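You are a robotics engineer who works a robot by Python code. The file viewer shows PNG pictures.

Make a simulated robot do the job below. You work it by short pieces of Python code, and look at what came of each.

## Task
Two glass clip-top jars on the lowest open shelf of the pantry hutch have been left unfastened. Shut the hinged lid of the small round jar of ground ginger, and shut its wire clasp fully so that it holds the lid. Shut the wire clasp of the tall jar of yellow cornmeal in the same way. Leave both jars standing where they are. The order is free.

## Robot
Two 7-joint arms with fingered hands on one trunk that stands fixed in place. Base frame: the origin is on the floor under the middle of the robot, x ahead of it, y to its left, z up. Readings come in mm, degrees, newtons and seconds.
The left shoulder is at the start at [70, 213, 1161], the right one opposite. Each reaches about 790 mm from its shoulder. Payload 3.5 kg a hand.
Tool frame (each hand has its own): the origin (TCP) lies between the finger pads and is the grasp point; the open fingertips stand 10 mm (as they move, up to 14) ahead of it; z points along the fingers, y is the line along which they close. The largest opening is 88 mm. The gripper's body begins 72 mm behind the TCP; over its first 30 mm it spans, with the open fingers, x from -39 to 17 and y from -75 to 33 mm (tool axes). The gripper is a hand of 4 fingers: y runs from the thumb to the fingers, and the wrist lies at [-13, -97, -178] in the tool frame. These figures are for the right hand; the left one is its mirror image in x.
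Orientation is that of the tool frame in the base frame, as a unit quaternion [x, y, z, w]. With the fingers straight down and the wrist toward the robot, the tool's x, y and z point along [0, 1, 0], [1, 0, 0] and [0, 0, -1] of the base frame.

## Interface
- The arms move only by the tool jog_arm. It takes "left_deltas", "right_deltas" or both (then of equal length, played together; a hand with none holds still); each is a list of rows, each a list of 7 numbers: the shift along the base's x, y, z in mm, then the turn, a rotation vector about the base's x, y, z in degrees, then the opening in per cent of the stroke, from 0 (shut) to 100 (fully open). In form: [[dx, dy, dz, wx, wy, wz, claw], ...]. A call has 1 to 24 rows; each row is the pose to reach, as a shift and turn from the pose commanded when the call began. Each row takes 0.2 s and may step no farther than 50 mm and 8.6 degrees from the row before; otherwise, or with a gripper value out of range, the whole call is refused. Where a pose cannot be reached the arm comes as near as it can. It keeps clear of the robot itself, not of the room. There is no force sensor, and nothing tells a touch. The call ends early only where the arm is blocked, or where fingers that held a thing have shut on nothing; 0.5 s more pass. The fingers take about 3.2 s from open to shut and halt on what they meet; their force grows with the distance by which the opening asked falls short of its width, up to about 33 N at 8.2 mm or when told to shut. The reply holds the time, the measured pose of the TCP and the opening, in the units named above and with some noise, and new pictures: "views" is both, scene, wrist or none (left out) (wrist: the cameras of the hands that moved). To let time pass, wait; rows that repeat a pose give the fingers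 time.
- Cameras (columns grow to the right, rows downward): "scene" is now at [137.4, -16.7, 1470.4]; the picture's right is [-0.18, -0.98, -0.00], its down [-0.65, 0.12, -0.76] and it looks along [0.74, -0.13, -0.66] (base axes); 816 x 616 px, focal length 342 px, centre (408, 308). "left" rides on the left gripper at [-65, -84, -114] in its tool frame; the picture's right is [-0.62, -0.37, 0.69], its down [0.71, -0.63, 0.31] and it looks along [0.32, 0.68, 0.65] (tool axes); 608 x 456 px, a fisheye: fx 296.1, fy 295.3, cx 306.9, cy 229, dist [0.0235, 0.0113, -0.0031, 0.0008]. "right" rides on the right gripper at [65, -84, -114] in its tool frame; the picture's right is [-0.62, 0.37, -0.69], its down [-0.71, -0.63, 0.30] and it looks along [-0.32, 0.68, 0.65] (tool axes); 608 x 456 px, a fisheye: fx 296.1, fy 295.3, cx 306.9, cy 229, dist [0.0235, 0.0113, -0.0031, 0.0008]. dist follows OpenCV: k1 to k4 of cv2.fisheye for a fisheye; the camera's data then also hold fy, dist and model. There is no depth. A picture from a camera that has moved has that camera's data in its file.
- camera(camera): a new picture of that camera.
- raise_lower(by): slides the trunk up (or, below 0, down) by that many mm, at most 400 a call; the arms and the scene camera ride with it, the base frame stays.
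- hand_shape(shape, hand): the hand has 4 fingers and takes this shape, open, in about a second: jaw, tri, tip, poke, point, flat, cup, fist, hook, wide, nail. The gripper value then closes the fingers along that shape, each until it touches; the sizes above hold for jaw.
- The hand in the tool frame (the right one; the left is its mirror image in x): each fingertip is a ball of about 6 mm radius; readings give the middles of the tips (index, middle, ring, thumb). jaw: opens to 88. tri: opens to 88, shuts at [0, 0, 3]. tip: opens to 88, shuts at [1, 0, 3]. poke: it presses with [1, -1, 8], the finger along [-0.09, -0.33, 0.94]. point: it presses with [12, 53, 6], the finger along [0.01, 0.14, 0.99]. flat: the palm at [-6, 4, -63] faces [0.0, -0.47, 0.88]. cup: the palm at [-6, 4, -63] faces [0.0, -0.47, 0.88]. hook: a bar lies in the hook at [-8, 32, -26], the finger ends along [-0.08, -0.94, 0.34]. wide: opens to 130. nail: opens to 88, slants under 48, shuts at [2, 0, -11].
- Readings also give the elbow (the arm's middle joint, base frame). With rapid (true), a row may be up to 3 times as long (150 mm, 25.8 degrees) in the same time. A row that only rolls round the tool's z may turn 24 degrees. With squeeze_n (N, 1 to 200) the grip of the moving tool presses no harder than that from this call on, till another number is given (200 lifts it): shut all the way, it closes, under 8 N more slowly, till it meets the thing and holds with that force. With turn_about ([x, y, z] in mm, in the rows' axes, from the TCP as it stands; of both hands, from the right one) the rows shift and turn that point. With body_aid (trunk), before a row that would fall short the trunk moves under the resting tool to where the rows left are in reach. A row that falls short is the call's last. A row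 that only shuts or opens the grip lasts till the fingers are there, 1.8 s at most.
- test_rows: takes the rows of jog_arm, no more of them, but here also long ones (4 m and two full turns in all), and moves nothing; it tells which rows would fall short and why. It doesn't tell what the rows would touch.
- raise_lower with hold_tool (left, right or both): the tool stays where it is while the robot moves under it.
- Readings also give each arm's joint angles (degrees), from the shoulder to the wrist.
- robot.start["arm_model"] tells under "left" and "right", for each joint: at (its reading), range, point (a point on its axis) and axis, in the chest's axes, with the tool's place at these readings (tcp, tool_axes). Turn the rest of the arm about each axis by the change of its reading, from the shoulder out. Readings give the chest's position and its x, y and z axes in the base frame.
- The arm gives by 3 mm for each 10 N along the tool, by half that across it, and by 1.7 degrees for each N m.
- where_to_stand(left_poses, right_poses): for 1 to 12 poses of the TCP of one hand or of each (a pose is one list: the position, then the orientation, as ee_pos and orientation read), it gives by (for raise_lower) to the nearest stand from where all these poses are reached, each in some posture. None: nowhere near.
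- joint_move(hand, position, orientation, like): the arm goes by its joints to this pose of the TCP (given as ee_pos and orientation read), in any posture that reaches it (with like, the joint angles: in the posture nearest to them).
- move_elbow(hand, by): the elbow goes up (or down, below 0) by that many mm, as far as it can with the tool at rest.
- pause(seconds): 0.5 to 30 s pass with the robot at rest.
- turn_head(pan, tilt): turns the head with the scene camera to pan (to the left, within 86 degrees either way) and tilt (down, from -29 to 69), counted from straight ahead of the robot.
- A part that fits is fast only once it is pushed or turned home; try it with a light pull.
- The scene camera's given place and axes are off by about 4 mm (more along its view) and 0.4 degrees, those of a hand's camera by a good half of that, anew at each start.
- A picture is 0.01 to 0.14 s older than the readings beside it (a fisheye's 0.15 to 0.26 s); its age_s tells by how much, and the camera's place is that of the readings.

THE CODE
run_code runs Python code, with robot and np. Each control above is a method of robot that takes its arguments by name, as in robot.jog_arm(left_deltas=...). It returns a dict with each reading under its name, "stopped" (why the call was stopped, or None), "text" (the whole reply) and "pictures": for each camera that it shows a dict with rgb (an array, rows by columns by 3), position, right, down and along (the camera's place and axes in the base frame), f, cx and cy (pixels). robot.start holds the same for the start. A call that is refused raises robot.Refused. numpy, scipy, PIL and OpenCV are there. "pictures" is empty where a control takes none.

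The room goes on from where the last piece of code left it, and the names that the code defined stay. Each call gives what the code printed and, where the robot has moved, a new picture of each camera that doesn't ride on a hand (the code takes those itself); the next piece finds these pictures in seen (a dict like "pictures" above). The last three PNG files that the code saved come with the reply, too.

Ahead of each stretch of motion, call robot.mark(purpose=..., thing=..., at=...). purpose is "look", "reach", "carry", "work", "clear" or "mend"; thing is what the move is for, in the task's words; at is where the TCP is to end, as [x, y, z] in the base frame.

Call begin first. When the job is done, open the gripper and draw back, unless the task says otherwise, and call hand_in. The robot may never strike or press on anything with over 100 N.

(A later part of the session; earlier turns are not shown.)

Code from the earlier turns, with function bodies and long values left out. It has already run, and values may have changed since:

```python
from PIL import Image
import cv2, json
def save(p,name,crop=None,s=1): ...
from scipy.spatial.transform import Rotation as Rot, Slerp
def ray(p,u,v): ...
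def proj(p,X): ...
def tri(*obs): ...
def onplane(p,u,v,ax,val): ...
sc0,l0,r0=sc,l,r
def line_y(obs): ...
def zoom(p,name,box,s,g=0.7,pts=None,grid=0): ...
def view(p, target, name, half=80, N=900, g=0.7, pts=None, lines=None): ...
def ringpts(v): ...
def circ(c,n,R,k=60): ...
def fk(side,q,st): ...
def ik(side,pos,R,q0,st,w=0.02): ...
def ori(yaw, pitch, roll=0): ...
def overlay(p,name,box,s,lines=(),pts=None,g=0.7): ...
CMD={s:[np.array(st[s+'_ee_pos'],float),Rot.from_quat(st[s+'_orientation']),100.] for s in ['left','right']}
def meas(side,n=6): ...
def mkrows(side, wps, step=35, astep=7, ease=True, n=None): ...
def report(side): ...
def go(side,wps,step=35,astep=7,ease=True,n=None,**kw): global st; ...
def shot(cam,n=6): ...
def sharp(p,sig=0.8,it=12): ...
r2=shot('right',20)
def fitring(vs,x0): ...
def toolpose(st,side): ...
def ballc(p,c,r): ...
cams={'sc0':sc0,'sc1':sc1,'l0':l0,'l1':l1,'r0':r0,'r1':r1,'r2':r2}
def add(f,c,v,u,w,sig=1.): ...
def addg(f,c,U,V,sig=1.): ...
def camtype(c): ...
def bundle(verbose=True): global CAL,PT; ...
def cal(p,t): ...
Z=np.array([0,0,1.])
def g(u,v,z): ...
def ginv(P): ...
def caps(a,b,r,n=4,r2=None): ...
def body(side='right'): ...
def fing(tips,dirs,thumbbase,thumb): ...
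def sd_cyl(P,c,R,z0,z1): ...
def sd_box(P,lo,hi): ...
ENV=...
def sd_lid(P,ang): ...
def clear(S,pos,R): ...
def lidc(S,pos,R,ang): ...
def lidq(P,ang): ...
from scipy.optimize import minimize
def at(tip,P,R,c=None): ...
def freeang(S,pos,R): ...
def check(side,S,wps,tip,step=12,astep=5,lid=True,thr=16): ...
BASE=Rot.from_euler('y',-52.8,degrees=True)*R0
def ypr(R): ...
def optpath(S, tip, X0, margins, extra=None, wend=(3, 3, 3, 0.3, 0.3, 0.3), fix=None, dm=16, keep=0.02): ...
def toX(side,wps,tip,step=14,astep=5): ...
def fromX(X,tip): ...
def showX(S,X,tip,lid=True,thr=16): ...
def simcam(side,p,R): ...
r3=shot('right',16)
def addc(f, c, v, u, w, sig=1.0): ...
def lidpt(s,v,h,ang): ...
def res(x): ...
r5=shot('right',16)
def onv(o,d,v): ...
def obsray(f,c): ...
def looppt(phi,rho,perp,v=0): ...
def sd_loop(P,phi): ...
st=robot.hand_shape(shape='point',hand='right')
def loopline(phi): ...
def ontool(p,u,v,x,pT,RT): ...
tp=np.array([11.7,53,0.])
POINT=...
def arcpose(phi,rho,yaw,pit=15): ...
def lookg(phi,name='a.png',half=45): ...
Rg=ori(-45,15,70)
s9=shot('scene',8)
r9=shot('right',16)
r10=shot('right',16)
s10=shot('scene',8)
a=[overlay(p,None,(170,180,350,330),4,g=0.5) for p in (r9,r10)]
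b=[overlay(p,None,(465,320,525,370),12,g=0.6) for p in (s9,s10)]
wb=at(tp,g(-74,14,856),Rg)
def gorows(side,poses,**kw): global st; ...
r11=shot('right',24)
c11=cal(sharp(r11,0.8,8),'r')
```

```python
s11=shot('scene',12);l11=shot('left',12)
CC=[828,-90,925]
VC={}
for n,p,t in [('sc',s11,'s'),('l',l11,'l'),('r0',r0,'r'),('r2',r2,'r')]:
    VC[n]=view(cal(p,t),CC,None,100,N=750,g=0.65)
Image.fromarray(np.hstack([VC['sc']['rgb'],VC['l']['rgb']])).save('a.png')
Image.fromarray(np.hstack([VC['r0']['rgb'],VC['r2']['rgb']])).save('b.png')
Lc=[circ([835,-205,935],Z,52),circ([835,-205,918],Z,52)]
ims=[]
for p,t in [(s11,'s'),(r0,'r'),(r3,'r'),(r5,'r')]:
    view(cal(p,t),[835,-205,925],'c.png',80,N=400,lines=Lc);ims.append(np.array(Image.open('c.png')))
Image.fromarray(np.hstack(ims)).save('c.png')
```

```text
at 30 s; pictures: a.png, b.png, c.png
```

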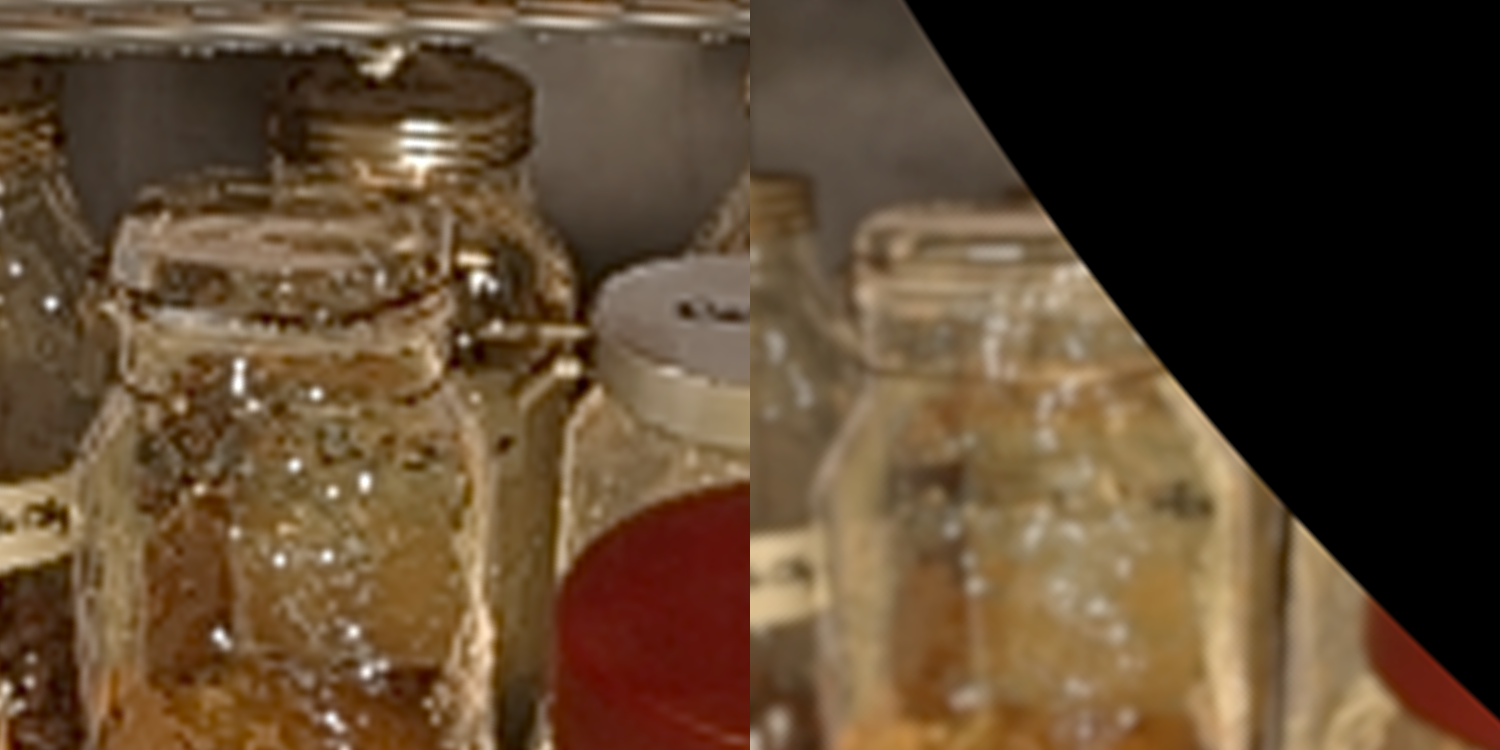

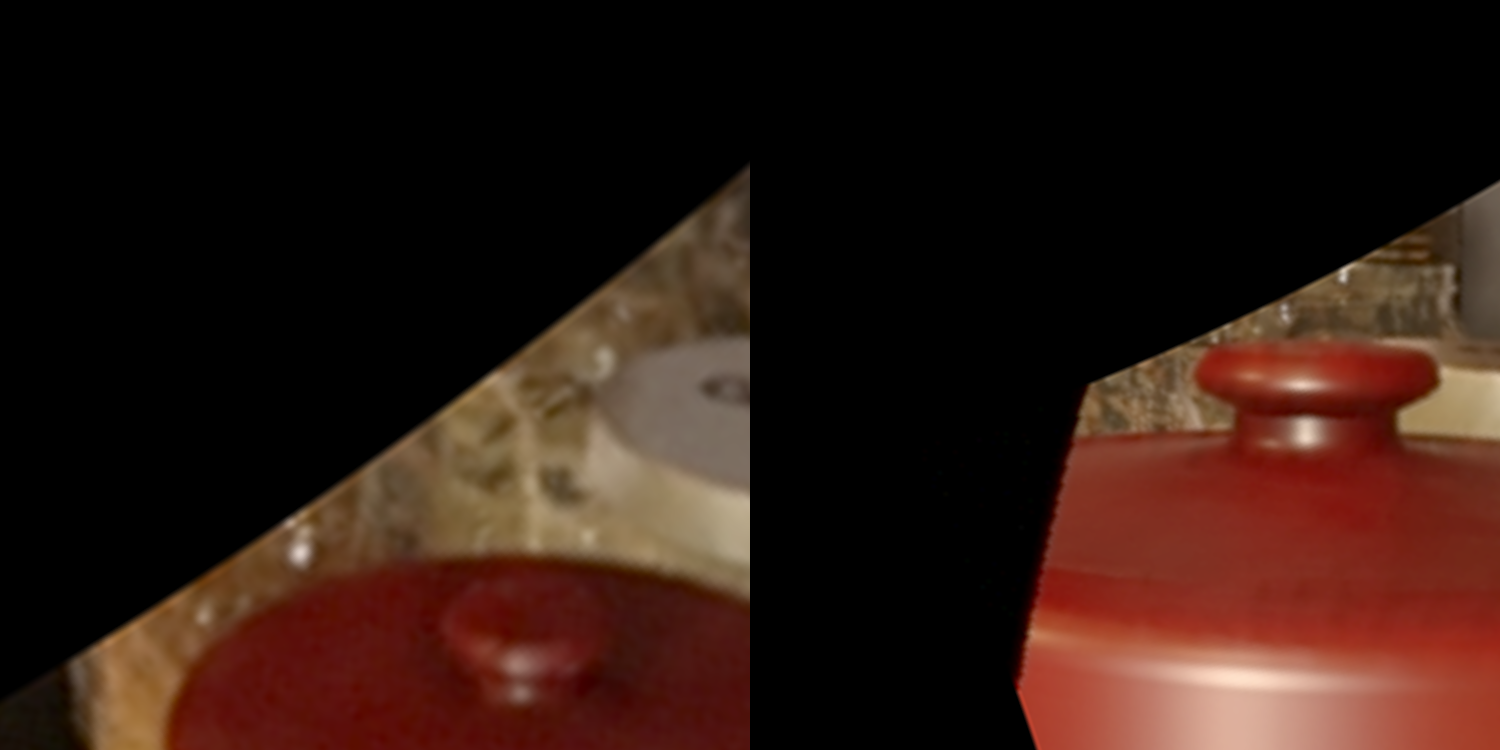

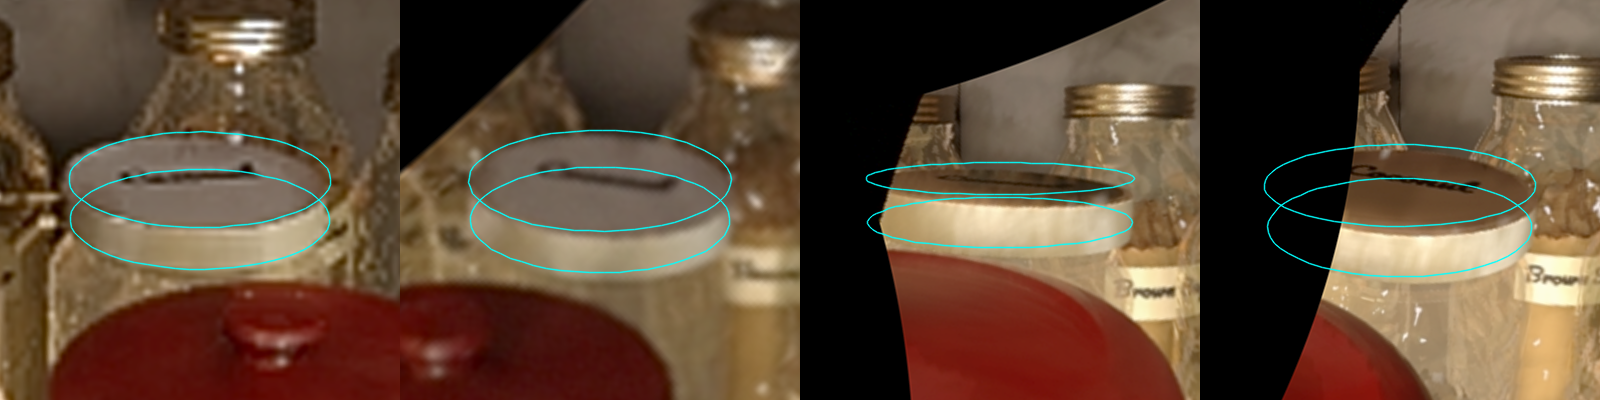

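```python
print('band',tri((VC['sc'],283,358),(VC['l'],275,349)))
cs=cal(s11,'s');cl_=cal(l11,'l');cs0=cal(sc0,'s');cl0=cal(l0,'l')
def rsq(c,z,a,r,ang=0):
    t=np.linspace(0,2*np.pi,80);P=np.c_[np.sign(np.cos(t))*(a-r)+r*np.cos(t),np.sign(np.sin(t))*(a-r)+r*np.sin(t),0*t]
    return Rot.from_euler('z',ang,degrees=True).apply(P)+[c[0],c[1],z]
cc=[833,-66]
Lc=[circ([*cc,928],Z,43),circ([*cc,953],Z,44),rsq(cc,740,54,35),rsq(cc,885,56,35),circ([740,97,905],Z,90),circ([740,97,750],Z,97),circ([740,97,965],Z,25)]
ims=[]
for p in [cs,cl_,cs0,cl0]:
    view(p,[800,-10,850],'c.png',190,N=700,lines=Lc);ims.append(np.array(Image.open('c.png')))
Image.fromarray(np.vstack([np.hstack(ims[:2]),np.hstack(ims[2:])])).save('c.png')
for n,u,v,x in [('far pivot',492,328,845),('far end',598,332,845),('near end',592,370,821),('near pivot',495,366,821),('tongue',492,283,828),('tab',522,402,824)]: print(n,onplane(VC['sc'],u,v,0,x))
```

```text
band (array([822.4 , -63.98, 933.43]), [1.2, 1.2])
far pivot [ 845.   -123.64  930.43]
far end [ 845.   -152.93  928.14]
near end [ 821.   -147.29  927.11]
near pivot [ 821.   -121.25  929.28]
tongue [ 828.   -121.04  950.14]
tab [ 824.   -129.14  917.28]
at 30 s; pictures: c.png
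```

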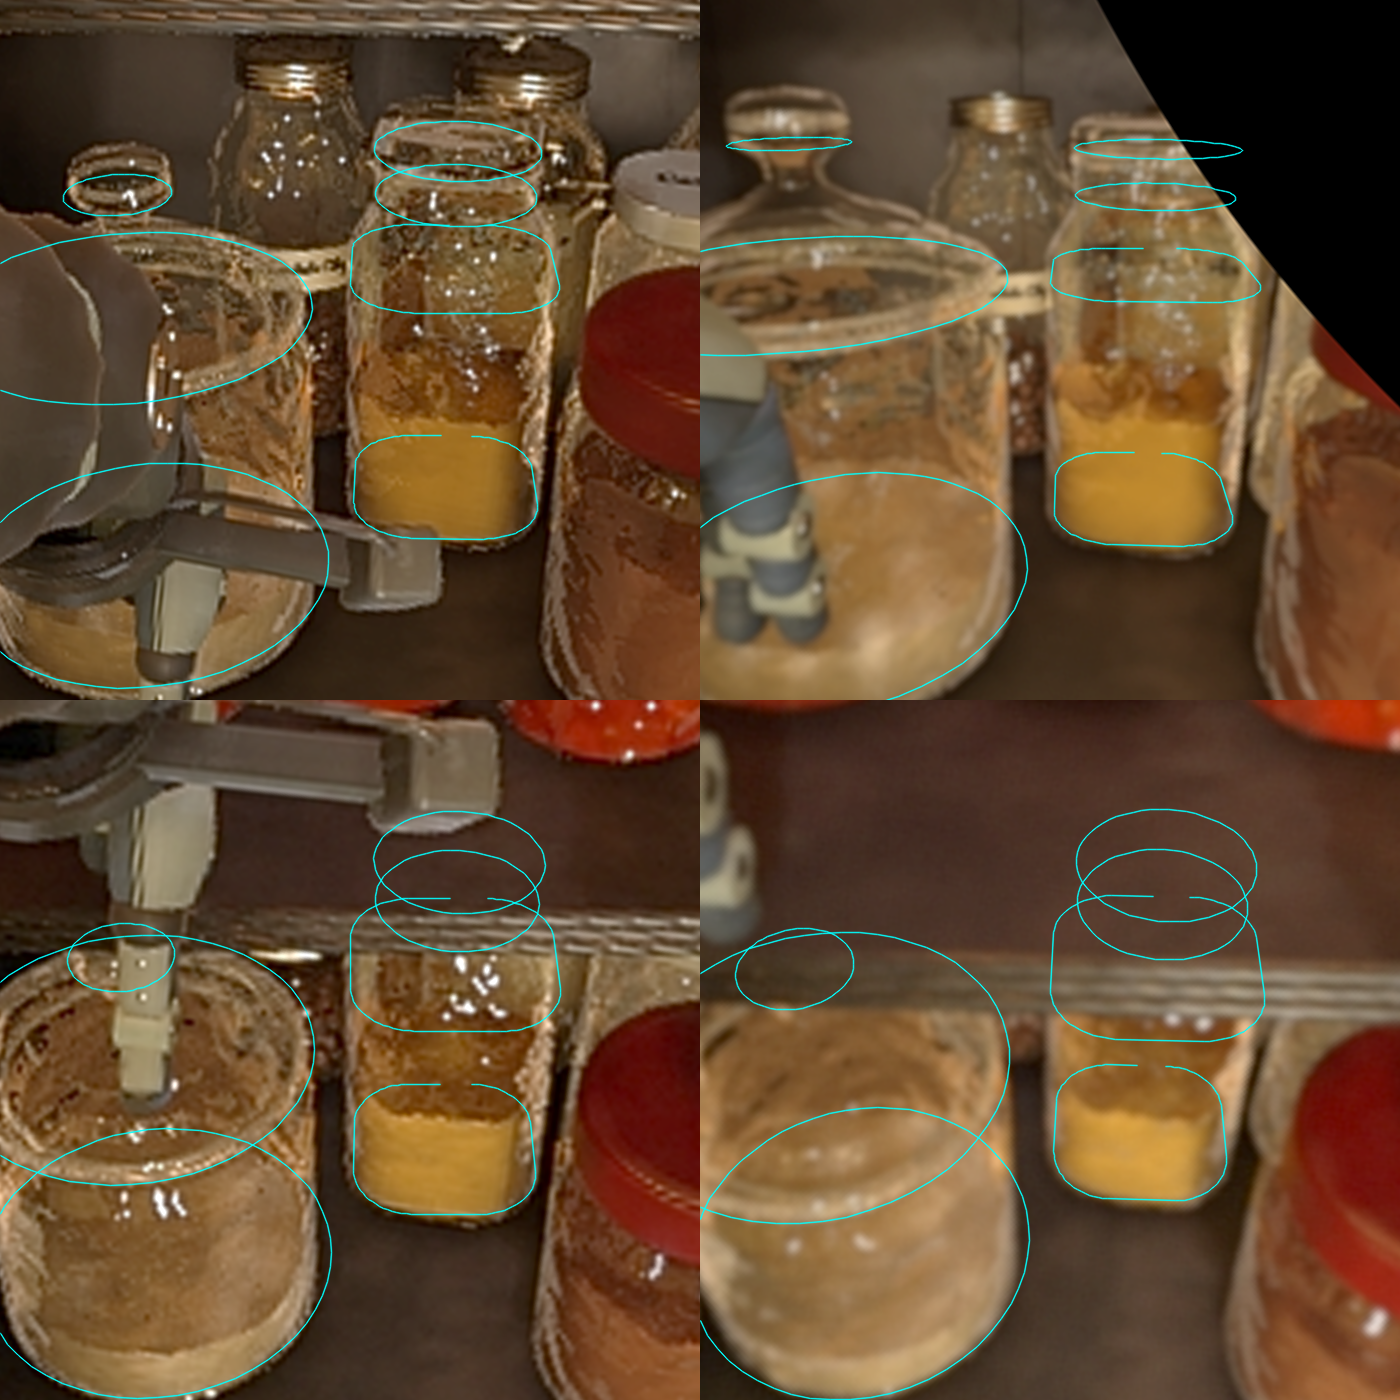

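```python
CJ=np.array([830,-66.])
def sd_corn(P):
    d=np.abs(P[:,:2]-CJ);t=np.clip((P[:,2]-890)/(928-890),0,1)
    a=56-13*t;r=38+5*t;q=d-(a-r)[:,None]
    side=np.linalg.norm(np.maximum(q,0),axis=1)+np.minimum(q.max(1),0)-r
    b=P[:,2]-930
    return np.minimum(np.minimum(np.maximum(side,b),0)+np.hypot(np.maximum(side,0),np.maximum(b,0)),sd_cyl(P,CJ,45,930,970))
ENV['corn']=sd_corn
ENV['oat']=lambda P:np.minimum(sd_cyl(P,[836,-203.5],53,725,933),sd_cyl(P,[836,-203.5],59,725,903))
ENV['flour']=lambda P:np.minimum.reduce([sd_cyl(P,[740,97],93,725,915),sd_cyl(P,[740,97],60,725,940),sd_cyl(P,[740,97],26,725,990)])
ENV['left']=lambda P:np.minimum.reduce([sd_box(P,[380,-55,980],[430,40,1040]),sd_box(P,[380,18,870],[562,90,1110])])
def armS(q):
    P,_=fk('right',q,st);return np.vstack([caps(P[3],P[4],48,6,45),caps(P[4],P[5],45,3)])
out=[]
for roll in (-30,0,30,60,90,110,130,150,170):
  best=None
  for yaw in range(-30,16,4):
    for pitch in range(-10,41,4):
        R=ori(yaw,pitch,roll);p=at(tp,[822,-138,910],R)[0]
        c=clear(POINT[3:],p,R);c2=clear(POINT[:3],p,R);m=min(c.values())
        w=p+R.apply([-13,-97,-178]);reach=np.linalg.norm(w-[70,-212,882])
        if reach<585 and (best is None or m>best[0]): best=(m,yaw,pitch,{k:v for k,v in c.items() if v<20},min(c2.values()),round(reach),p,R)
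  q,e=ik('right',best[-2],best[-1],np.array([115,0,0,30,20,0,roll]),st)
  print(roll,best[:-2],q.round(),round(e,1),best[-1].apply([.01,.14,.99]))
```

```text
-30 (-3.1, -18, 30, {'red': -3.1, 'upper': 7.0, 'oat': 12.6, 'corn': 11.2}, 4.6, 582) [117. -15.  -2.  24.  26. -36. -22.] 0.0 [ 0.44 -0.39 -0.81]
0 (-5.5, -30, 18, {'red': -5.5, 'oat': 18.6, 'flour': -0.3, 'corn': 3.6}, 4.6, 576) [104. -23. -16.  13.  41. -34.  16.] 0.1 [ 0.59 -0.33 -0.73]
30 (-3.7, -26, 26, {'red': -3.7, 'oat': 12.9, 'corn': 2.2}, 4.6, 581) [111. -22. -13.  21.  32. -37.  49.] 0.0 [ 0.65 -0.04 -0.76]
60 (-5.4, -10, 38, {'red': -5.4, 'upper': 3.4, 'oat': 4.7, 'corn': 11.1}, 4.6, 584) [118. -13.   2.  25.  19. -41.  64.] 0.0 [ 0.61  0.33 -0.72]
90 (-3.4, -18, 26, {'red': -2.7, 'upper': 12.6, 'oat': 9.9, 'corn': -3.4}, 4.6, 578) [114. -19.   1.  26.  32. -27.  98.] 0.0 [ 0.9   0.22 -0.37]
110 (-1.8, -10, 26, {'red': -1.6, 'upper': 2.4, 'oat': 8.5, 'corn': -1.8}, 4.6, 568) [122. -14.  10.  40.  26. -18. 113.] 0.0 [ 0.93  0.3  -0.22]
130 (-0.8, -6, 26, {'red': -0.5, 'upper': 0.1, 'oat': 7.2, 'corn': -0.8}, 4.6, 568) [124. -12.  11.  41.  21. -17. 131.] 0.0 [ 0.96  0.27 -0.09]
150 (-1.8, -2, 26, {'red': -1.8, 'upper': 6.0, 'oat': 7.0, 'corn': 0.2}, 4.6, 569) [125. -10.  11.  42.  16. -17. 149.] 0.0 [0.98 0.2  0.  ]
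170 (0.8, 6, 30, {'red': 0.8, 'upper': 2.4, 'oat': 7.4, 'corn': 1.6}, 4.6, 578) [123.  -6.  10.  36.   7. -27. 165.] 0.0 [ 0.98  0.18 -0.02]
at 30 s; pictures: none, as the robot has not moved
```

```python
tf=np.array([12,85,-28.])
FLAT=np.vstack([caps(tf,[11,19,-65],6,10,8),caps([-9,89,-25],[-9,22,-63],6,10,8),caps([-30,85,-28],[-28,19,-65],6,10,8),caps([35,42,-36],[28,12,-54],6,5,8),caps([28,12,-54],[20,-18,-72],11,3,12),body()])
TIPS=np.vstack([POINT[:29],caps([0,-50,1],[2,-42,-35],6,4,9),caps([2,-42,-35],[5,-24,-70],10,3,12),body()])
def bestpose(S,tip,T,roll0,skip=3,yaw0=-10,pitch0=22,fixroll=True):
    def f(x):
        R=ori(x[0],x[1],roll0 if fixroll else x[2]);p=at(tip,T,R)[0];P=R.apply(S[skip:,:3])+p
        m=np.array([(fn(P)-S[skip:,3]).min() for fn in ENV.values()])
        w=p+R.apply([-13,-97,-178]);reach=np.linalg.norm(w-[70,-212,882])
        return np.log(np.exp(-m).sum())+max(0,reach-585)
    s=minimize(f,[yaw0,pitch0,roll0],method='Nelder-Mead',options=dict(initial_simplex=np.array([yaw0,pitch0,roll0])+np.vstack([np.zeros(3),np.eye(3)*6]),xatol=.2,fatol=.05));x=s.x
    R=ori(x[0],x[1],roll0 if fixroll else x[2]);p=at(tip,T,R)[0];P=R.apply(S[:,:3])+p
    return x[:2].round(),{k:(v,S[skip+np.argmin((ENV[k](P)-S[:,3])[skip:]),:3].round().astype(int).tolist()) for k,v in clear(S[skip:],p,R).items() if v<12}
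for nm,S,tip in [('point',POINT,tp),('tip',TIPS,tp),('flat',FLAT,tf)]:
    for roll in (-30,0,30,60,75,90,105,120,150,170,190):
        print(nm,roll,*bestpose(S,tip,[819,-138,912],roll))
```

```text
point -30 [-22.  30.] {'red': (0.6, [-9, -1, -28]), 'upper': (5.6, [-13, -97, -178]), 'corn': (11.1, [12, 48, -30])}
point 0 [ 3. 36.] {'red': (-5.7, [-9, -1, -28]), 'upper': (-4.5, [-13, -97, -178]), 'oat': (5.5, [-27, 14, -33])}
point 30 [-22.  33.] {'red': (-3.7, [-27, 19, -44]), 'oat': (11.5, [12, 49, -22])}
point 60 [-15.  37.] {'red': (-4.4, [-27, 19, -44]), 'upper': (6.5, [-13, -97, -178]), 'oat': (7.9, [12, 49, -22]), 'corn': (9.4, [14, 5, -24])}
point 75 [-26.  22.] {'red': (-2.9, [-27, 22, -62]), 'corn': (-2.7, [-9, 8, -22])}
point 90 [-21.  28.] {'red': (-1.2, [-27, 22, -62]), 'upper': (5.9, [73, -101, -130]), 'corn': (-0.9, [-27, 8, -22])}
point 105 [-14.  27.] {'red': (-0.7, [-10, 22, -62]), 'upper': (0.6, [73, -101, -130]), 'oat': (11.2, [12, 49, -22]), 'corn': (-0.8, [-27, 8, -22])}
point 120 [-10.  25.] {'red': (-0.2, [-10, 22, -62]), 'upper': (1.4, [73, -101, -130]), 'oat': (10.6, [12, 49, -22]), 'corn': (-0.3, [-27, 8, -22])}
point 150 [-9. 18.] {'red': (-1.2, [7, 22, -62]), 'oat': (10.0, [12, 49, -22]), 'corn': (-1.1, [-27, 8, -22])}
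point 170 [ 4. 29.] {'red': (1.4, [7, 22, -62]), 'upper': (2.6, [-13, -97, -178]), 'oat': (10.2, [12, 49, -22]), 'corn': (2.7, [-27, 8, -22])}
point 190 [-4. 19.] {'red': (1.7, [7, 22, -62]), 'corn': (1.7, [-27, 8, -22])}
tip -30 [-36.  13.] {'red': (-14.9, [0, -50, 1]), 'flour': (3.7, [73, -101, -130]), 'corn': (5.7, [12, 40, -38])}
tip 0 [-20.  34.] {'red': (-8.5, [-27, 8, -22]), 'upper': (4.4, [-13, -97, -178])}
tip 30 [-22.  33.] {'red': (-3.7, [-27, 19, -44]), 'oat': (11.5, [12, 49, -22])}
tip 60 [-15.  37.] {'red': (-4.4, [-27, 19, -44]), 'upper': (6.5, [-13, -97, -178]), 'oat': (7.9, [12, 49, -22])}
tip 75 [-23.  27.] {'red': (-6.7, [-27, 22, -62]), 'corn': (-6.1, [0, -50, 1])}
tip 90 [-20.  25.] {'red': (-2.1, [-27, 22, -62]), 'corn': (-2.2, [-27, 8, -22])}
tip 105 [-13.  22.] {'red': (-2.3, [-10, 22, -62]), 'oat': (11.1, [12, 49, -22]), 'corn': (-2.2, [-27, 8, -22])}
tip 120 [-8. 22.] {'red': (-3.9, [-10, 8, -70]), 'upper': (10.0, [73, -101, -130]), 'oat': (9.3, [12, 49, -22]), 'corn': (-3.8, [0, -50, 1])}
tip 150 [-9. 18.] {'red': (-1.2, [7, 22, -62]), 'oat': (10.0, [12, 49, -22]), 'corn': (-1.1, [-27, 8, -22])}
tip 170 [ 4. 29.] {'red': (1.4, [7, 22, -62]), 'upper': (2.6, [-13, -97, -178]), 'oat': (10.2, [12, 49, -22]), 'corn': (2.7, [-27, 8, -22])}
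tip 190 [-4. 19.] {'red': (1.7, [7, 22, -62]), 'corn': (1.7, [-27, 8, -22])}
flat -30 [-35.  24.] {'red': (-4.5, [-10, 8, -70]), 'oat': (-9.0, [-9, 89, -25]), 'corn': (-7.6, [35, 42, -36])}
flat 0 [-29.  37.] {'red': (-5.0, [-27, 22, -62]), 'oat': (-11.6, [-30, 85, -28]), 'corn': (-11.0, [35, 42, -36])}
flat 30 [-19.  40.] {'red': (-9.0, [-27, 22, -62]), 'oat': (-10.0, [-30, 85, -28]), 'corn': (-9.8, [35, 42, -36])}
flat 60 [-11.  23.] {'red': (4.3, [-27, 22, -62]), 'oat': (-6.3, [-9, 89, -25]), 'corn': (-5.6, [35, 42, -36])}
flat 75 [-1. 27.] {'red': (0.2, [-27, 8, -70]), 'oat': (-2.3, [-9, 89, -25]), 'corn': (-1.3, [35, 42, -36])}
flat 90 [ 3. 24.] {'red': (5.5, [-27, 8, -70]), 'oat': (2.3, [-9, 89, -25]), 'corn': (3.7, [35, 42, -36])}
flat 105 [ 9. 22.] {'red': (4.0, [-27, -6, -78]), 'upper': (4.7, [73, -101, -130]), 'oat': (7.1, [-9, 89, -25]), 'corn': (2.6, [-30, 78, -32])}
flat 120 [19. 19.] {'red': (-3.0, [-27, 8, -70]), 'upper': (-2.7, [73, -101, -130]), 'oat': (11.9, [-9, 89, -25]), 'corn': (-4.5, [-30, 85, -28])}
flat 150 [47. 16.] {'red': (-2.9, [-28, 34, -57]), 'upper': (-1.7, [73, -101, -130]), 'oat': (4.8, [12, 63, -40]), 'corn': (-2.2, [-30, 85, -28])}
flat 170 [48.  5.] {'red': (1.7, [-29, 41, -53]), 'oat': (0.1, [12, 56, -44]), 'corn': (-0.3, [-30, 85, -28])}
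flat 190 [39.  4.] {'red': (2.2, [-13, -34, -135]), 'oat': (-0.1, [11, 48, -49]), 'corn': (0.1, [-30, 85, -28])}
at 30 s; pictures: none, as the robot has not moved
```

```python
for T in ([814,-142,920],[820,-141,926]):
  for nm,S,tip,rolls in [('point',POINT,tp,(-60,-45,-30,-15,0,15,30,45,60,75,90,120,150,170,190)),('flat',FLAT,tf,(80,90,100))]:
    for roll in rolls:
        print(T,nm,roll,*bestpose(S,tip,T,roll))
```

```text
[814, -142, 920] point -60 [-25.  25.] {'red': (1.4, [14, -7, -33]), 'upper': (3.0, [-13, -97, -178]), 'corn': (10.9, [12, 48, -30])}
[814, -142, 920] point -45 [-12.  27.] {'red': (-1.1, [14, -7, -33]), 'upper': (0.1, [-13, -97, -178])}
[814, -142, 920] point -30 [-28.  27.] {'red': (4.1, [-9, 8, -22]), 'upper': (7.7, [-13, -97, -178])}
[814, -142, 920] point -15 [-26.  30.] {'red': (1.5, [-9, -1, -28]), 'upper': (3.1, [-13, -97, -178])}
[814, -142, 920] point 0 [-2. 33.] {'red': (-4.2, [-27, 8, -22]), 'upper': (-2.9, [-13, -97, -178]), 'oat': (11.6, [12, 49, -22])}
[814, -142, 920] point 15 [-16.  36.] {'red': (-9.2, [-27, 8, -22]), 'upper': (-7.9, [-13, -97, -178]), 'oat': (11.2, [12, 49, -22])}
[814, -142, 920] point 30 [-22.  35.] {'red': (-5.7, [-26, -1, -28]), 'upper': (1.9, [-13, -97, -178]), 'oat': (11.1, [12, 49, -22])}
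[814, -142, 920] point 45 [-23.  33.] {'red': (-2.7, [-27, 14, -33]), 'upper': (9.5, [-13, -97, -178]), 'oat': (10.5, [12, 49, -22])}
[814, -142, 920] point 60 [-24.  31.] {'red': (-3.0, [-27, 19, -44]), 'oat': (10.8, [12, 49, -22]), 'corn': (9.0, [14, 5, -24])}
[814, -142, 920] point 75 [-16.  33.] {'red': (-5.3, [-27, 25, -55]), 'upper': (-4.5, [73, -101, -130]), 'oat': (8.3, [12, 49, -22])}
[814, -142, 920] point 90 [-26.  22.] {'red': (-0.3, [-27, 22, -62]), 'corn': (0.1, [-27, 8, -22])}
[814, -142, 920] point 120 [-16.  21.] {'red': (1.1, [-10, 22, -62]), 'upper': (2.8, [73, -101, -130]), 'corn': (1.0, [-27, 8, -22])}
[814, -142, 920] point 150 [-8. 23.] {'red': (2.1, [7, 22, -62]), 'upper': (3.0, [73, -101, -130]), 'corn': (3.5, [-27, 8, -22])}
[814, -142, 920] point 170 [ 3. 26.] {'red': (4.9, [7, 22, -62]), 'upper': (6.1, [-13, -97, -178]), 'corn': (9.5, [-27, 8, -22])}
[814, -142, 920] point 190 [-4. 24.] {'red': (5.2, [7, 22, -62]), 'upper': (6.6, [-13, -97, -178]), 'corn': (5.8, [-27, 8, -22])}
[814, -142, 920] flat 80 [-6. 32.] {'red': (5.8, [-27, 22, -62]), 'upper': (2.3, [73, -101, -130]), 'oat': (-0.7, [-9, 89, -25]), 'corn': (0.6, [35, 42, -36])}
[814, -142, 920] flat 90 [-7. 26.] {'upper': (4.4, [73, -101, -130]), 'oat': (1.5, [-9, 89, -25]), 'corn': (3.3, [35, 42, -36])}
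[814, -142, 920] flat 100 [-1. 20.] {'upper': (6.3, [73, -101, -130]), 'oat': (3.5, [-9, 89, -25]), 'corn': (6.4, [-30, 70, -36])}
[820, -141, 926] point -60 [-8. 23.] {'red': (4.3, [14, -7, -33]), 'upper': (5.5, [-13, -97, -178])}
[820, -141, 926] point -45 [-25.  24.] {'red': (4.5, [14, -18, -42]), 'upper': (6.3, [-13, -97, -178]), 'corn': (9.5, [12, 48, -30])}
[820, -141, 926] point -30 [-28.  23.] {'red': (8.3, [14, -18, -42]), 'corn': (11.4, [12, 48, -30])}
[820, -141, 926] point -15 [-25.  27.] {'red': (5.9, [-27, 8, -22]), 'upper': (7.5, [-13, -97, -178])}
[820, -141, 926] point 0 [-9. 31.] {'red': (-0.6, [-27, 8, -22]), 'upper': (0.8, [-13, -97, -178])}
[820, -141, 926] point 15 [-19.  33.] {'red': (-5.8, [-27, 8, -22]), 'upper': (-4.1, [-13, -97, -178])}
[820, -141, 926] point 30 [-22.  32.] {'red': (-1.5, [-26, -1, -28]), 'upper': (5.5, [-13, -97, -178])}
[820, -141, 926] point 45 [-22.  31.] {'red': (1.3, [-27, 14, -33]), 'upper': (11.1, [-13, -97, -178]), 'oat': (11.0, [12, 49, -22]), 'corn': (9.7, [14, 5, -24])}
[820, -141, 926] point 60 [-23.  29.] {'red': (0.7, [-27, 25, -55]), 'oat': (10.2, [12, 49, -22]), 'corn': (5.1, [14, 5, -24])}
[820, -141, 926] point 75 [-13.  30.] {'red': (-3.2, [-27, 25, -55]), 'upper': (-2.5, [73, -101, -130]), 'oat': (6.8, [12, 49, -22]), 'corn': (9.9, [14, 5, -24])}
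[820, -141, 926] point 90 [-23.  23.] {'red': (0.1, [-27, 22, -62]), 'upper': (4.9, [73, -101, -130]), 'oat': (10.5, [12, 49, -22]), 'corn': (0.6, [-27, 8, -22])}
[820, -141, 926] point 120 [-12.  19.] {'red': (1.3, [-10, 22, -62]), 'upper': (2.6, [73, -101, -130]), 'oat': (9.3, [12, 49, -22]), 'corn': (1.3, [-27, 8, -22])}
[820, -141, 926] point 150 [-3. 20.] {'red': (3.7, [-10, 22, -62]), 'upper': (5.5, [73, -101, -130]), 'oat': (9.6, [12, 49, -22]), 'corn': (3.6, [-27, 8, -22])}
[820, -141, 926] point 170 [ 6. 24.] {'red': (7.8, [-10, 22, -62]), 'upper': (9.3, [-13, -97, -178]), 'oat': (9.5, [12, 49, -22]), 'corn': (8.3, [-27, 8, -22])}
[820, -141, 926] point 190 [ 5. 22.] {'red': (7.4, [7, 22, -62]), 'upper': (8.7, [-13, -97, -178]), 'corn': (9.2, [-27, 8, -22])}
[820, -141, 926] flat 80 [-1. 30.] {'red': (3.0, [-27, 22, -62]), 'upper': (1.1, [73, -101, -130]), 'oat': (-2.0, [-9, 89, -25]), 'corn': (-0.2, [35, 42, -36])}
[820, -141, 926] flat 90 [-3. 24.] {'upper': (3.1, [73, -101, -130]), 'oat': (-0.1, [-9, 89, -25]), 'corn': (1.9, [35, 42, -36])}
[820, -141, 926] flat 100 [ 3. 18.] {'red': (10.0, [-27, 8, -70]), 'upper': (5.7, [73, -101, -130]), 'oat': (2.3, [-9, 89, -25]), 'corn': (5.0, [-30, 78, -32])}
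at 30 s; pictures: none, as the robot has not moved
```

```python
def grid(S,tip,T,rolls,skip=3,rmax=586):
    for roll in rolls:
        Y,Pi=np.meshgrid(np.arange(-40,31,2.),np.arange(-4,41,1.));E=np.c_[Y.ravel(),Pi.ravel(),np.full(Y.size,roll)]
        Rm=(Rot.from_euler('ZYX',E,degrees=True)*BASE).as_matrix()
        P=np.einsum('nij,kj->nki',Rm,S[skip:,:3]-tip)+T;Pf=P.reshape(-1,3)
        ks=['red','upper','oat','corn','flour','left']
        D=np.array([(ENV[k](Pf).reshape(len(E),-1)-S[skip:,3]).min(1) for k in ks])
        w=Rm@(np.array([-13,-97,-178])-tip)+T;reach=np.linalg.norm(w-[70,-212,882],axis=1)
        sc=-np.log(np.exp(-D).sum(0))-np.maximum(0,reach-rmax);i=np.argmax(sc)
        print(E[i],dict(zip(ks,D[:,i].round(1).tolist())),reach[i].round(),Rm[i]@[.01,.14,.99])
for T in ([819,-138,912],[817,-140,918]):
    print(T);grid(POINT,tp,np.array(T),range(-180,-14,15))
```

```text
[819, -138, 912]
[   4.   28. -180.] {'red': 1.1, 'upper': 3.4, 'oat': 11.3, 'corn': 2.4, 'flour': 98.7, 'left': 109.7} 574.0 [1.   0.06 0.02]
[   2.   26. -165.] {'red': 2.6, 'upper': 5.0, 'oat': 13.8, 'corn': 3.4, 'flour': 96.0, 'left': 106.6} 574.0 [ 0.99 -0.1   0.04]
[  -4.   22. -150.] {'red': 7.4, 'upper': 14.9, 'oat': 17.1, 'corn': 7.1, 'flour': 92.7, 'left': 90.2} 570.0 [ 0.95 -0.32  0.06]
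[  -6.   22. -135.] {'red': 11.3, 'upper': 11.9, 'oat': 17.5, 'corn': 10.7, 'flour': 98.2, 'left': 90.3} 573.0 [ 0.89 -0.45 -0.01]
[  -8.   22. -120.] {'red': 10.5, 'upper': 10.6, 'oat': 17.9, 'corn': 10.0, 'flour': 106.0, 'left': 90.5} 574.0 [ 0.83 -0.55 -0.11]
[ -16.   23. -105.] {'red': 4.7, 'upper': 7.4, 'oat': 23.5, 'corn': 5.8, 'flour': 104.8, 'left': 74.8} 584.0 [ 0.69 -0.69 -0.23]
[-18.  24. -90.] {'red': 4.4, 'upper': 5.9, 'oat': 20.9, 'corn': 5.9, 'flour': 105.5, 'left': 75.2} 586.0 [ 0.6  -0.71 -0.36]
[-18.  26. -75.] {'red': 0.2, 'upper': 2.4, 'oat': 18.1, 'corn': 7.0, 'flour': 109.3, 'left': 81.1} 586.0 [ 0.55 -0.67 -0.5 ]
[-32.  15. -60.] {'red': 1.7, 'upper': 47.9, 'oat': 27.2, 'corn': 2.9, 'flour': 55.4, 'left': 36.2} 586.0 [ 0.44 -0.77 -0.47]
[-28.  23. -45.] {'red': 1.6, 'upper': 23.8, 'oat': 22.5, 'corn': 6.1, 'flour': 51.0, 'left': 53.5} 586.0 [ 0.43 -0.61 -0.66]
[-22.  30. -30.] {'red': 0.8, 'upper': 5.0, 'oat': 18.7, 'corn': 11.0, 'flour': 59.9, 'left': 76.5} 586.0 [ 0.42 -0.42 -0.81]
[-14.  34. -15.] {'red': -2.6, 'upper': -2.8, 'oat': 15.9, 'corn': 16.5, 'flour': 78.0, 'left': 83.2} 582.0 [ 0.42 -0.22 -0.88]
[817, -140, 918]
[   2.   26. -180.] {'red': 3.9, 'upper': 4.4, 'oat': 14.5, 'corn': 4.6, 'flour': 98.9, 'left': 103.2} 570.0 [1.   0.02 0.05]
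[   0.   24. -165.] {'red': 4.7, 'upper': 6.1, 'oat': 16.4, 'corn': 6.0, 'flour': 96.7, 'left': 100.0} 569.0 [ 0.99 -0.14  0.07]
[  -6.   21. -150.] {'red': 9.2, 'upper': 12.6, 'oat': 19.3, 'corn': 9.2, 'flour': 94.1, 'left': 84.3} 569.0 [ 0.93 -0.35  0.08]
[  -8.   19. -135.] {'red': 12.6, 'upper': 16.9, 'oat': 20.1, 'corn': 13.4, 'flour': 98.9, 'left': 82.5} 567.0 [ 0.88 -0.48  0.03]
[ -10.   20. -120.] {'red': 12.8, 'upper': 11.8, 'oat': 20.4, 'corn': 13.3, 'flour': 107.5, 'left': 83.5} 570.0 [ 0.81 -0.58 -0.08]
[ -20.   21. -105.] {'red': 9.0, 'upper': 8.5, 'oat': 26.1, 'corn': 8.7, 'flour': 102.7, 'left': 62.8} 586.0 [ 0.64 -0.74 -0.2 ]
[-20.  21. -90.] {'red': 7.2, 'upper': 10.6, 'oat': 25.8, 'corn': 8.8, 'flour': 105.5, 'left': 66.5} 581.0 [ 0.6  -0.74 -0.32]
[-20.  24. -75.] {'red': 3.8, 'upper': 3.5, 'oat': 22.7, 'corn': 8.6, 'flour': 110.0, 'left': 73.6} 583.0 [ 0.54 -0.69 -0.48]
[-34.  12. -60.] {'red': 1.7, 'upper': 53.5, 'oat': 26.6, 'corn': 4.0, 'flour': 51.2, 'left': 30.4} 585.0 [ 0.43 -0.79 -0.43]
[-32.  19. -45.] {'red': 4.4, 'upper': 32.7, 'oat': 23.9, 'corn': 7.2, 'flour': 39.2, 'left': 40.7} 586.0 [ 0.42 -0.66 -0.62]
[-26.  27. -30.] {'red': 3.3, 'upper': 9.6, 'oat': 20.0, 'corn': 12.4, 'flour': 49.0, 'left': 62.7} 585.0 [ 0.42 -0.47 -0.78]
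[-22.  31. -15.] {'red': 0.8, 'upper': 1.6, 'oat': 16.7, 'corn': 17.0, 'flour': 58.0, 'left': 75.9} 583.0 [ 0.42 -0.3  -0.86]
at 30 s; pictures: none, as the robot has not moved
```

```python
wps=[at(tp,[600,-340,900],ori(-32,14,42)),at(tp,[590,-240,960],ori(-15,12,0)),at(tp,[630,-130,985],ori(-3,12,-55)),at(tp,[710,-100,965],ori(-3,16,-110)),at(tp,[785,-120,922],ori(-7,21,-130))]
X0=toX('right',wps,tp,step=28,astep=9)
Xk=optpath(POINT,tp,X0,{'frame':18,'red':18,'corn':12,'upper':18,'left':30},wend=(3,3,3,2,2,1),keep=0.03)
q=np.array(st['right_joint angles'])
for i,(x,(p,R,c)) in enumerate(zip(Xk,fromX(Xk,tp))):
    q,e=ik('right',p,R,q,st);A=armS(q);cam=simcam('right',p,R)
    print(i,x.round(),{k:v for k,v in clear(POINT,p,R).items() if v<25},'arm',{k:v for k,v in clear(A,np.zeros(3),Rot.identity()).items() if v<50},q.round(),'cam',cam['position'].round(),proj(cam,[830,-135,930]).round())
Wk=fromX(Xk,tp)
```

```text
0 [ 639. -403.  856.  -45.   15.   70.] {'frame': 10.5} arm {} [138.  -7.  -1. 101.  47.  18. 112.] cam [ 567. -251.  936.] [[-159.  353.]]
1 [ 634. -385.  867.  -42.   15.   62.] {'frame': 24.2} arm {} [142.  -9.  -1. 106.  44.  19. 105.] cam [ 556. -232.  939.] [[-140.  271.]]
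2 [ 629. -367.  878.  -40.   15.   55.] {} arm {} [146. -11.  -1. 110.  42.  20.  97.] cam [ 545. -214.  942.] [[-108.  202.]]
3 [ 624. -350.  889.  -37.   15.   47.] {} arm {} [150. -12.  -1. 113.  39.  20.  89.] cam [ 532. -198.  945.] [[-67. 147.]]
4 [ 620. -332.  900.  -35.   15.   39.] {} arm {} [154. -14.  -1. 116.  36.  21.  80.] cam [ 520. -182.  946.] [[-23. 107.]]
5 [ 616. -315.  910.  -32.   15.   31.] {} arm {} [157. -15.  -1. 118.  33.  21.  71.] cam [ 508. -168.  948.] [[22. 79.]]
6 [ 614. -298.  920.  -30.   15.   23.] {} arm {} [161. -16.  -1. 119.  29.  20.  61.] cam [ 497. -156.  949.] [[66. 62.]]
7 [ 613. -281.  929.  -28.   15.   15.] {} arm {} [163. -17.  -1. 120.  26.  20.  51.] cam [ 487. -145.  949.] [[108.  54.]]
8 [ 612. -264.  937.  -25.   15.    7.] {} arm {} [166. -18.  -1. 120.  23.  19.  42.] cam [ 478. -136.  950.] [[145.  53.]]
9 [ 613. -248.  945.  -23.   15.   -1.] {'red': 24.4} arm {} [168. -19.  -1. 120.  20.  17.  32.] cam [ 470. -129.  950.] [[177.  58.]]
10 [ 616. -232.  952.  -21.   15.   -9.] {} arm {} [170. -20.  -1. 119.  17.  16.  22.] cam [ 464. -124.  950.] [[205.  68.]]
11 [ 619. -217.  957.  -19.   15.  -17.] {} arm {'left': 47.7} [170. -23.  -4. 117.  11.  14.  14.] cam [ 460. -120.  950.] [[228.  81.]]
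12 [ 624. -203.  962.  -17.   15.  -25.] {} arm {'left': 43.4} [170. -23.  -4. 115.  10.  13.   5.] cam [ 458. -119.  951.] [[247.  95.]]
13 [ 630. -189.  966.  -15.   15.  -33.] {} arm {'left': 39.9} [170. -23.  -3. 113.   8.  11.  -5.] cam [ 458. -118.  951.] [[261. 111.]]
14 [ 637. -177.  969.  -14.   16.  -41.] {} arm {'left': 37.3} [170. -23.  -3. 110.   7.   9. -14.] cam [ 461. -120.  952.] [[271. 127.]]
15 [ 645. -166.  970.  -12.   16.  -50.] {} arm {'left': 33.4} [169. -23.  -3. 107.   6.   8. -23.] cam [ 465. -122.  954.] [[278. 142.]]
16 [ 655. -156.  971.  -11.   16.  -58.] {} arm {'left': 29.3} [167. -23.  -3. 104.   5.   6. -32.] cam [ 472. -126.  955.] [[282. 156.]]
17 [ 666. -147.  970.  -10.   16.  -66.] {} arm {'left': 25.8} [165. -23.  -4. 100.   5.   4. -40.] cam [ 481. -130.  957.] [[284. 168.]]
18 [ 678. -140.  968.   -9.   17.  -75.] {} arm {'left': 21.7} [163. -23.  -4.  96.   5.   3. -49.] cam [ 492. -135.  959.] [[285. 179.]]
19 [ 691. -134.  966.   -9.   17.  -83.] {} arm {'left': 16.9} [160. -23.  -4.  92.   5.   1. -57.] cam [ 505. -139.  961.] [[284. 188.]]
20 [ 705. -129.  962.   -8.   17.  -91.] {} arm {'left': 10.9} [157. -23.  -5.  88.   5.  -0. -66.] cam [ 520. -144.  963.] [[284. 196.]]
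21 [ 720. -125.  956.   -8.   17. -100.] {'upper': 21.9} arm {'left': 4.7} [153. -23.  -5.  83.   6.  -2. -74.] cam [ 535. -148.  965.] [[283. 203.]]
22 [ 735. -122.  950.   -8.   18. -108.] {'red': 22.7, 'upper': 20.7} arm {'upper': 39.8, 'left': 2.2} [149. -23.  -6.  78.   6.  -4. -82.] cam [ 553. -152.  966.] [[283. 210.]]
23 [ 752. -121.  942.   -8.   18. -116.] {'red': 20.4, 'upper': 19.9} arm {'upper': 27.6, 'left': -5.7} [145. -23.  -7.  72.   6.  -6. -90.] cam [ 571. -156.  967.] [[283. 216.]]
24 [ 768. -120.  933.   -8.   18. -124.] {'red': 17.8, 'upper': 17.9} arm {'upper': 19.4, 'left': -9.9} [140. -23.  -9.  66.   6.  -8. -97.] cam [ 590. -159.  967.] [[283. 224.]]
25 [ 785. -119.  923.   -8.   19. -131.] {'red': 15.8, 'upper': 16.5, 'corn': 17.7} arm {'upper': 17.8, 'left': -12.6} [ 135.  -23.  -12.   59.    6.  -10. -104.] cam [ 609. -161.  966.] [[283. 233.]]
at 30 s; pictures: none, as the robot has not moved
```

```python
rows,poses=mkrows('right',Wk[1:18],30,8,n=22)
t=robot.test_rows(right_deltas=rows)['text'];print(t)
assert t.startswith('every row')
robot.mark(purpose='reach',thing='wire clasp of the cornmeal jar',at=at(tp,[819,-138,912],ori(-7,21,-130))[0].round().tolist())
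go('right',Wk[1:18],30,8,n=22);print(st['right_elbow'])
r12=shot('right',16);c12=cal(sharp(r12),'r');save(r12,'a.png',s=2)
v12=view(c12,[830,-105,935],'b.png',80,N=1000,g=0.65)
s12=shot('scene',8)
```

```text
every row is in reach
right fingertips at the last pose, as now bent (base frame): [[665.0, -148.0, 970.0], [594.0, -159.0, 1001.0], [592.0, -162.0, 1014.0], [630.0, -146.0, 973.0]]
stopped: None | pos [ 626.1 -183.2  973.4] err [-0.29  1.19  0.03] rot err [-0.18  0.06  0.4 ] w 81.0 
 tips [[11.4, 51.3, -0.3], [-7.8, -6.4, -48.2], [-21.1, -7.9, -53.1], [14.5, 26.5, -23.2]] q [164.8, -8.4, 13.0, 100.0, 22.5, 6.6, -52.0] chest [3.0, -0.1, 880.6]
[173.5, -163.5, 1154.1]
at 35 s; pictures: scene, a.png, b.png
```

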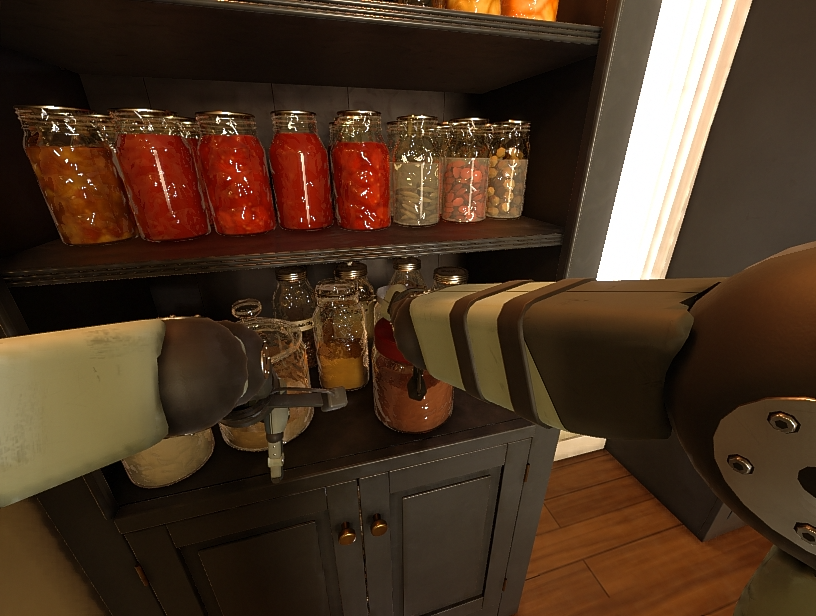

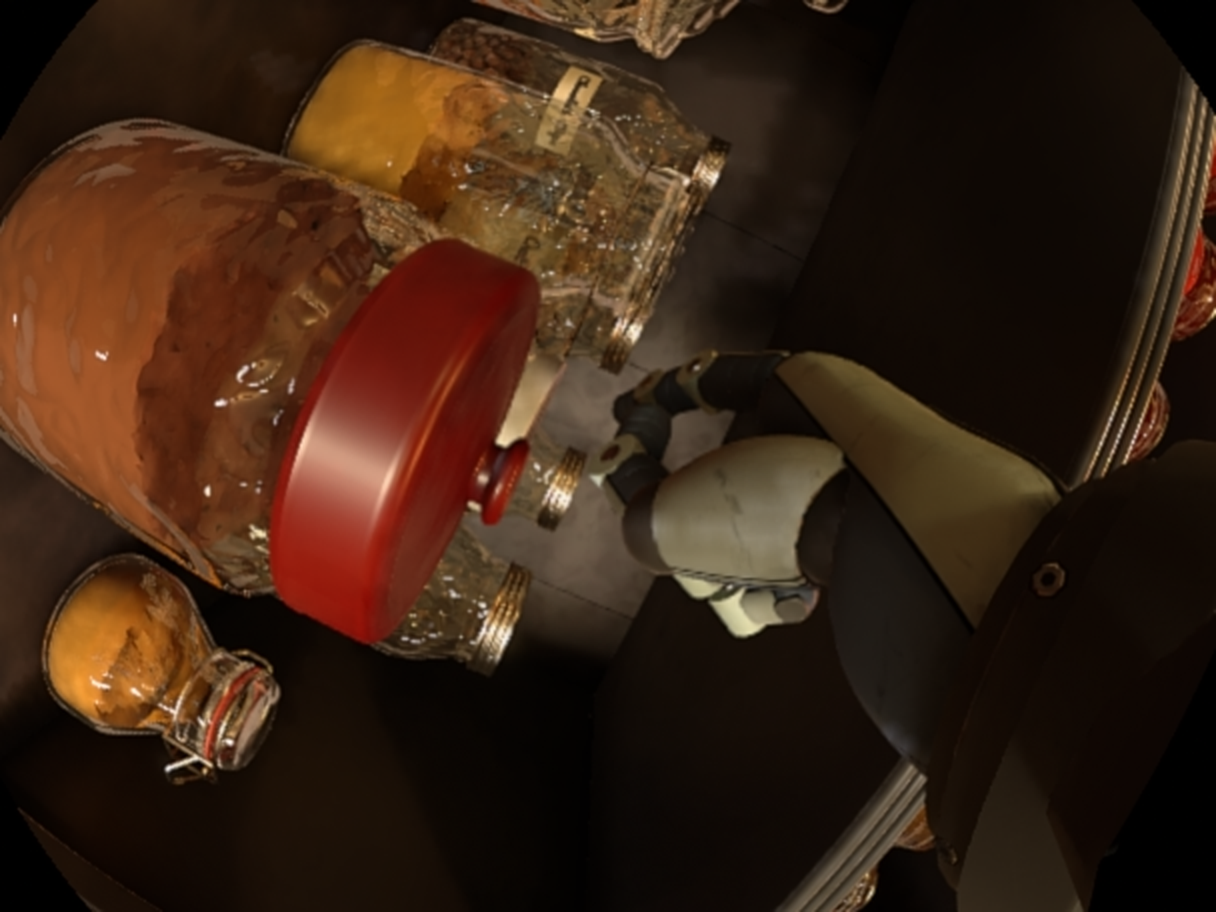

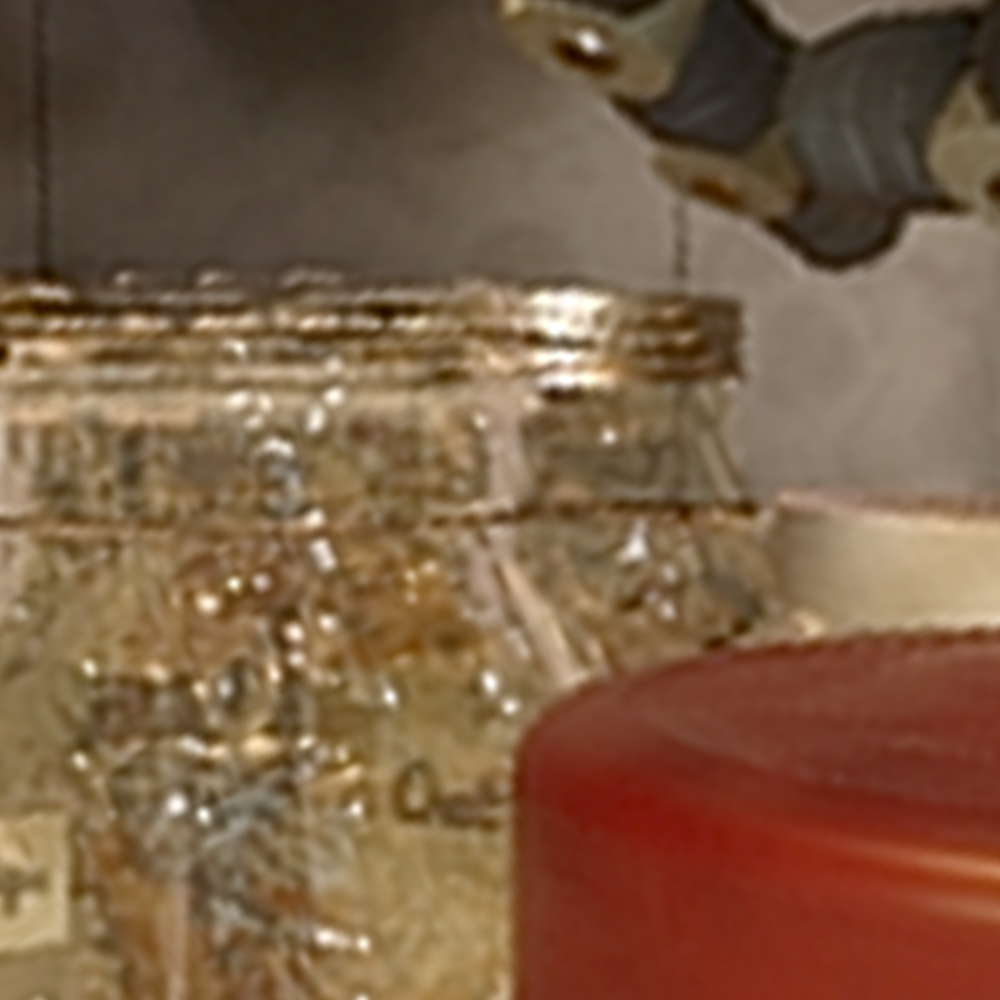

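```python
cams['r12']=r12;cams['s12']=s12;cams['s11']=s11
cs12=cal(s12,'s')
ims=[];VV2={}
for f,X in [('red',PT['red']),('raisin',PT['raisin']),('ginger',g(-1.5,1.5,851))]:
    v=view(c12,X,None,55,N=500,g=0.6);VV2[f]=v;im=v['rgb'].copy();cv2.drawMarker(im,(250,250),(0,255,0),cv2.MARKER_CROSS,10);ims.append(im)
Image.fromarray(np.hstack(ims)).save('a.png')
va=view(c12,[828,-125,937],None,40,N=750,g=0.7);vb=view(cs12,[828,-125,937],None,40,N=750,g=0.7)
Image.fromarray(np.hstack([va['rgb'],vb['rgb']])).save('b.png')
print('near end',tri((v12,765,513),(VC['sc'],592,370)),'far end',tri((v12,750,505),(VC['sc'],598,332)),'tongue',tri((v12,605,385),(VC['sc'],492,283)))
print('band',tri((v12,258,510),(VC['sc'],283,358),(VC['l'],275,349)))
```

```text
near end (array([ 804.21, -145.12,  934.55]), [0.9, 0.9]) far end (array([ 824.18, -146.84,  935.71]), [2.5, 2.5]) tongue (array([ 821.5 , -121.04,  953.07]), [1.0, 1.0])
band (array([827.4 , -65.  , 932.49]), [1.6, 1.3, 1.7])
at 35 s; pictures: a.png, b.png
```

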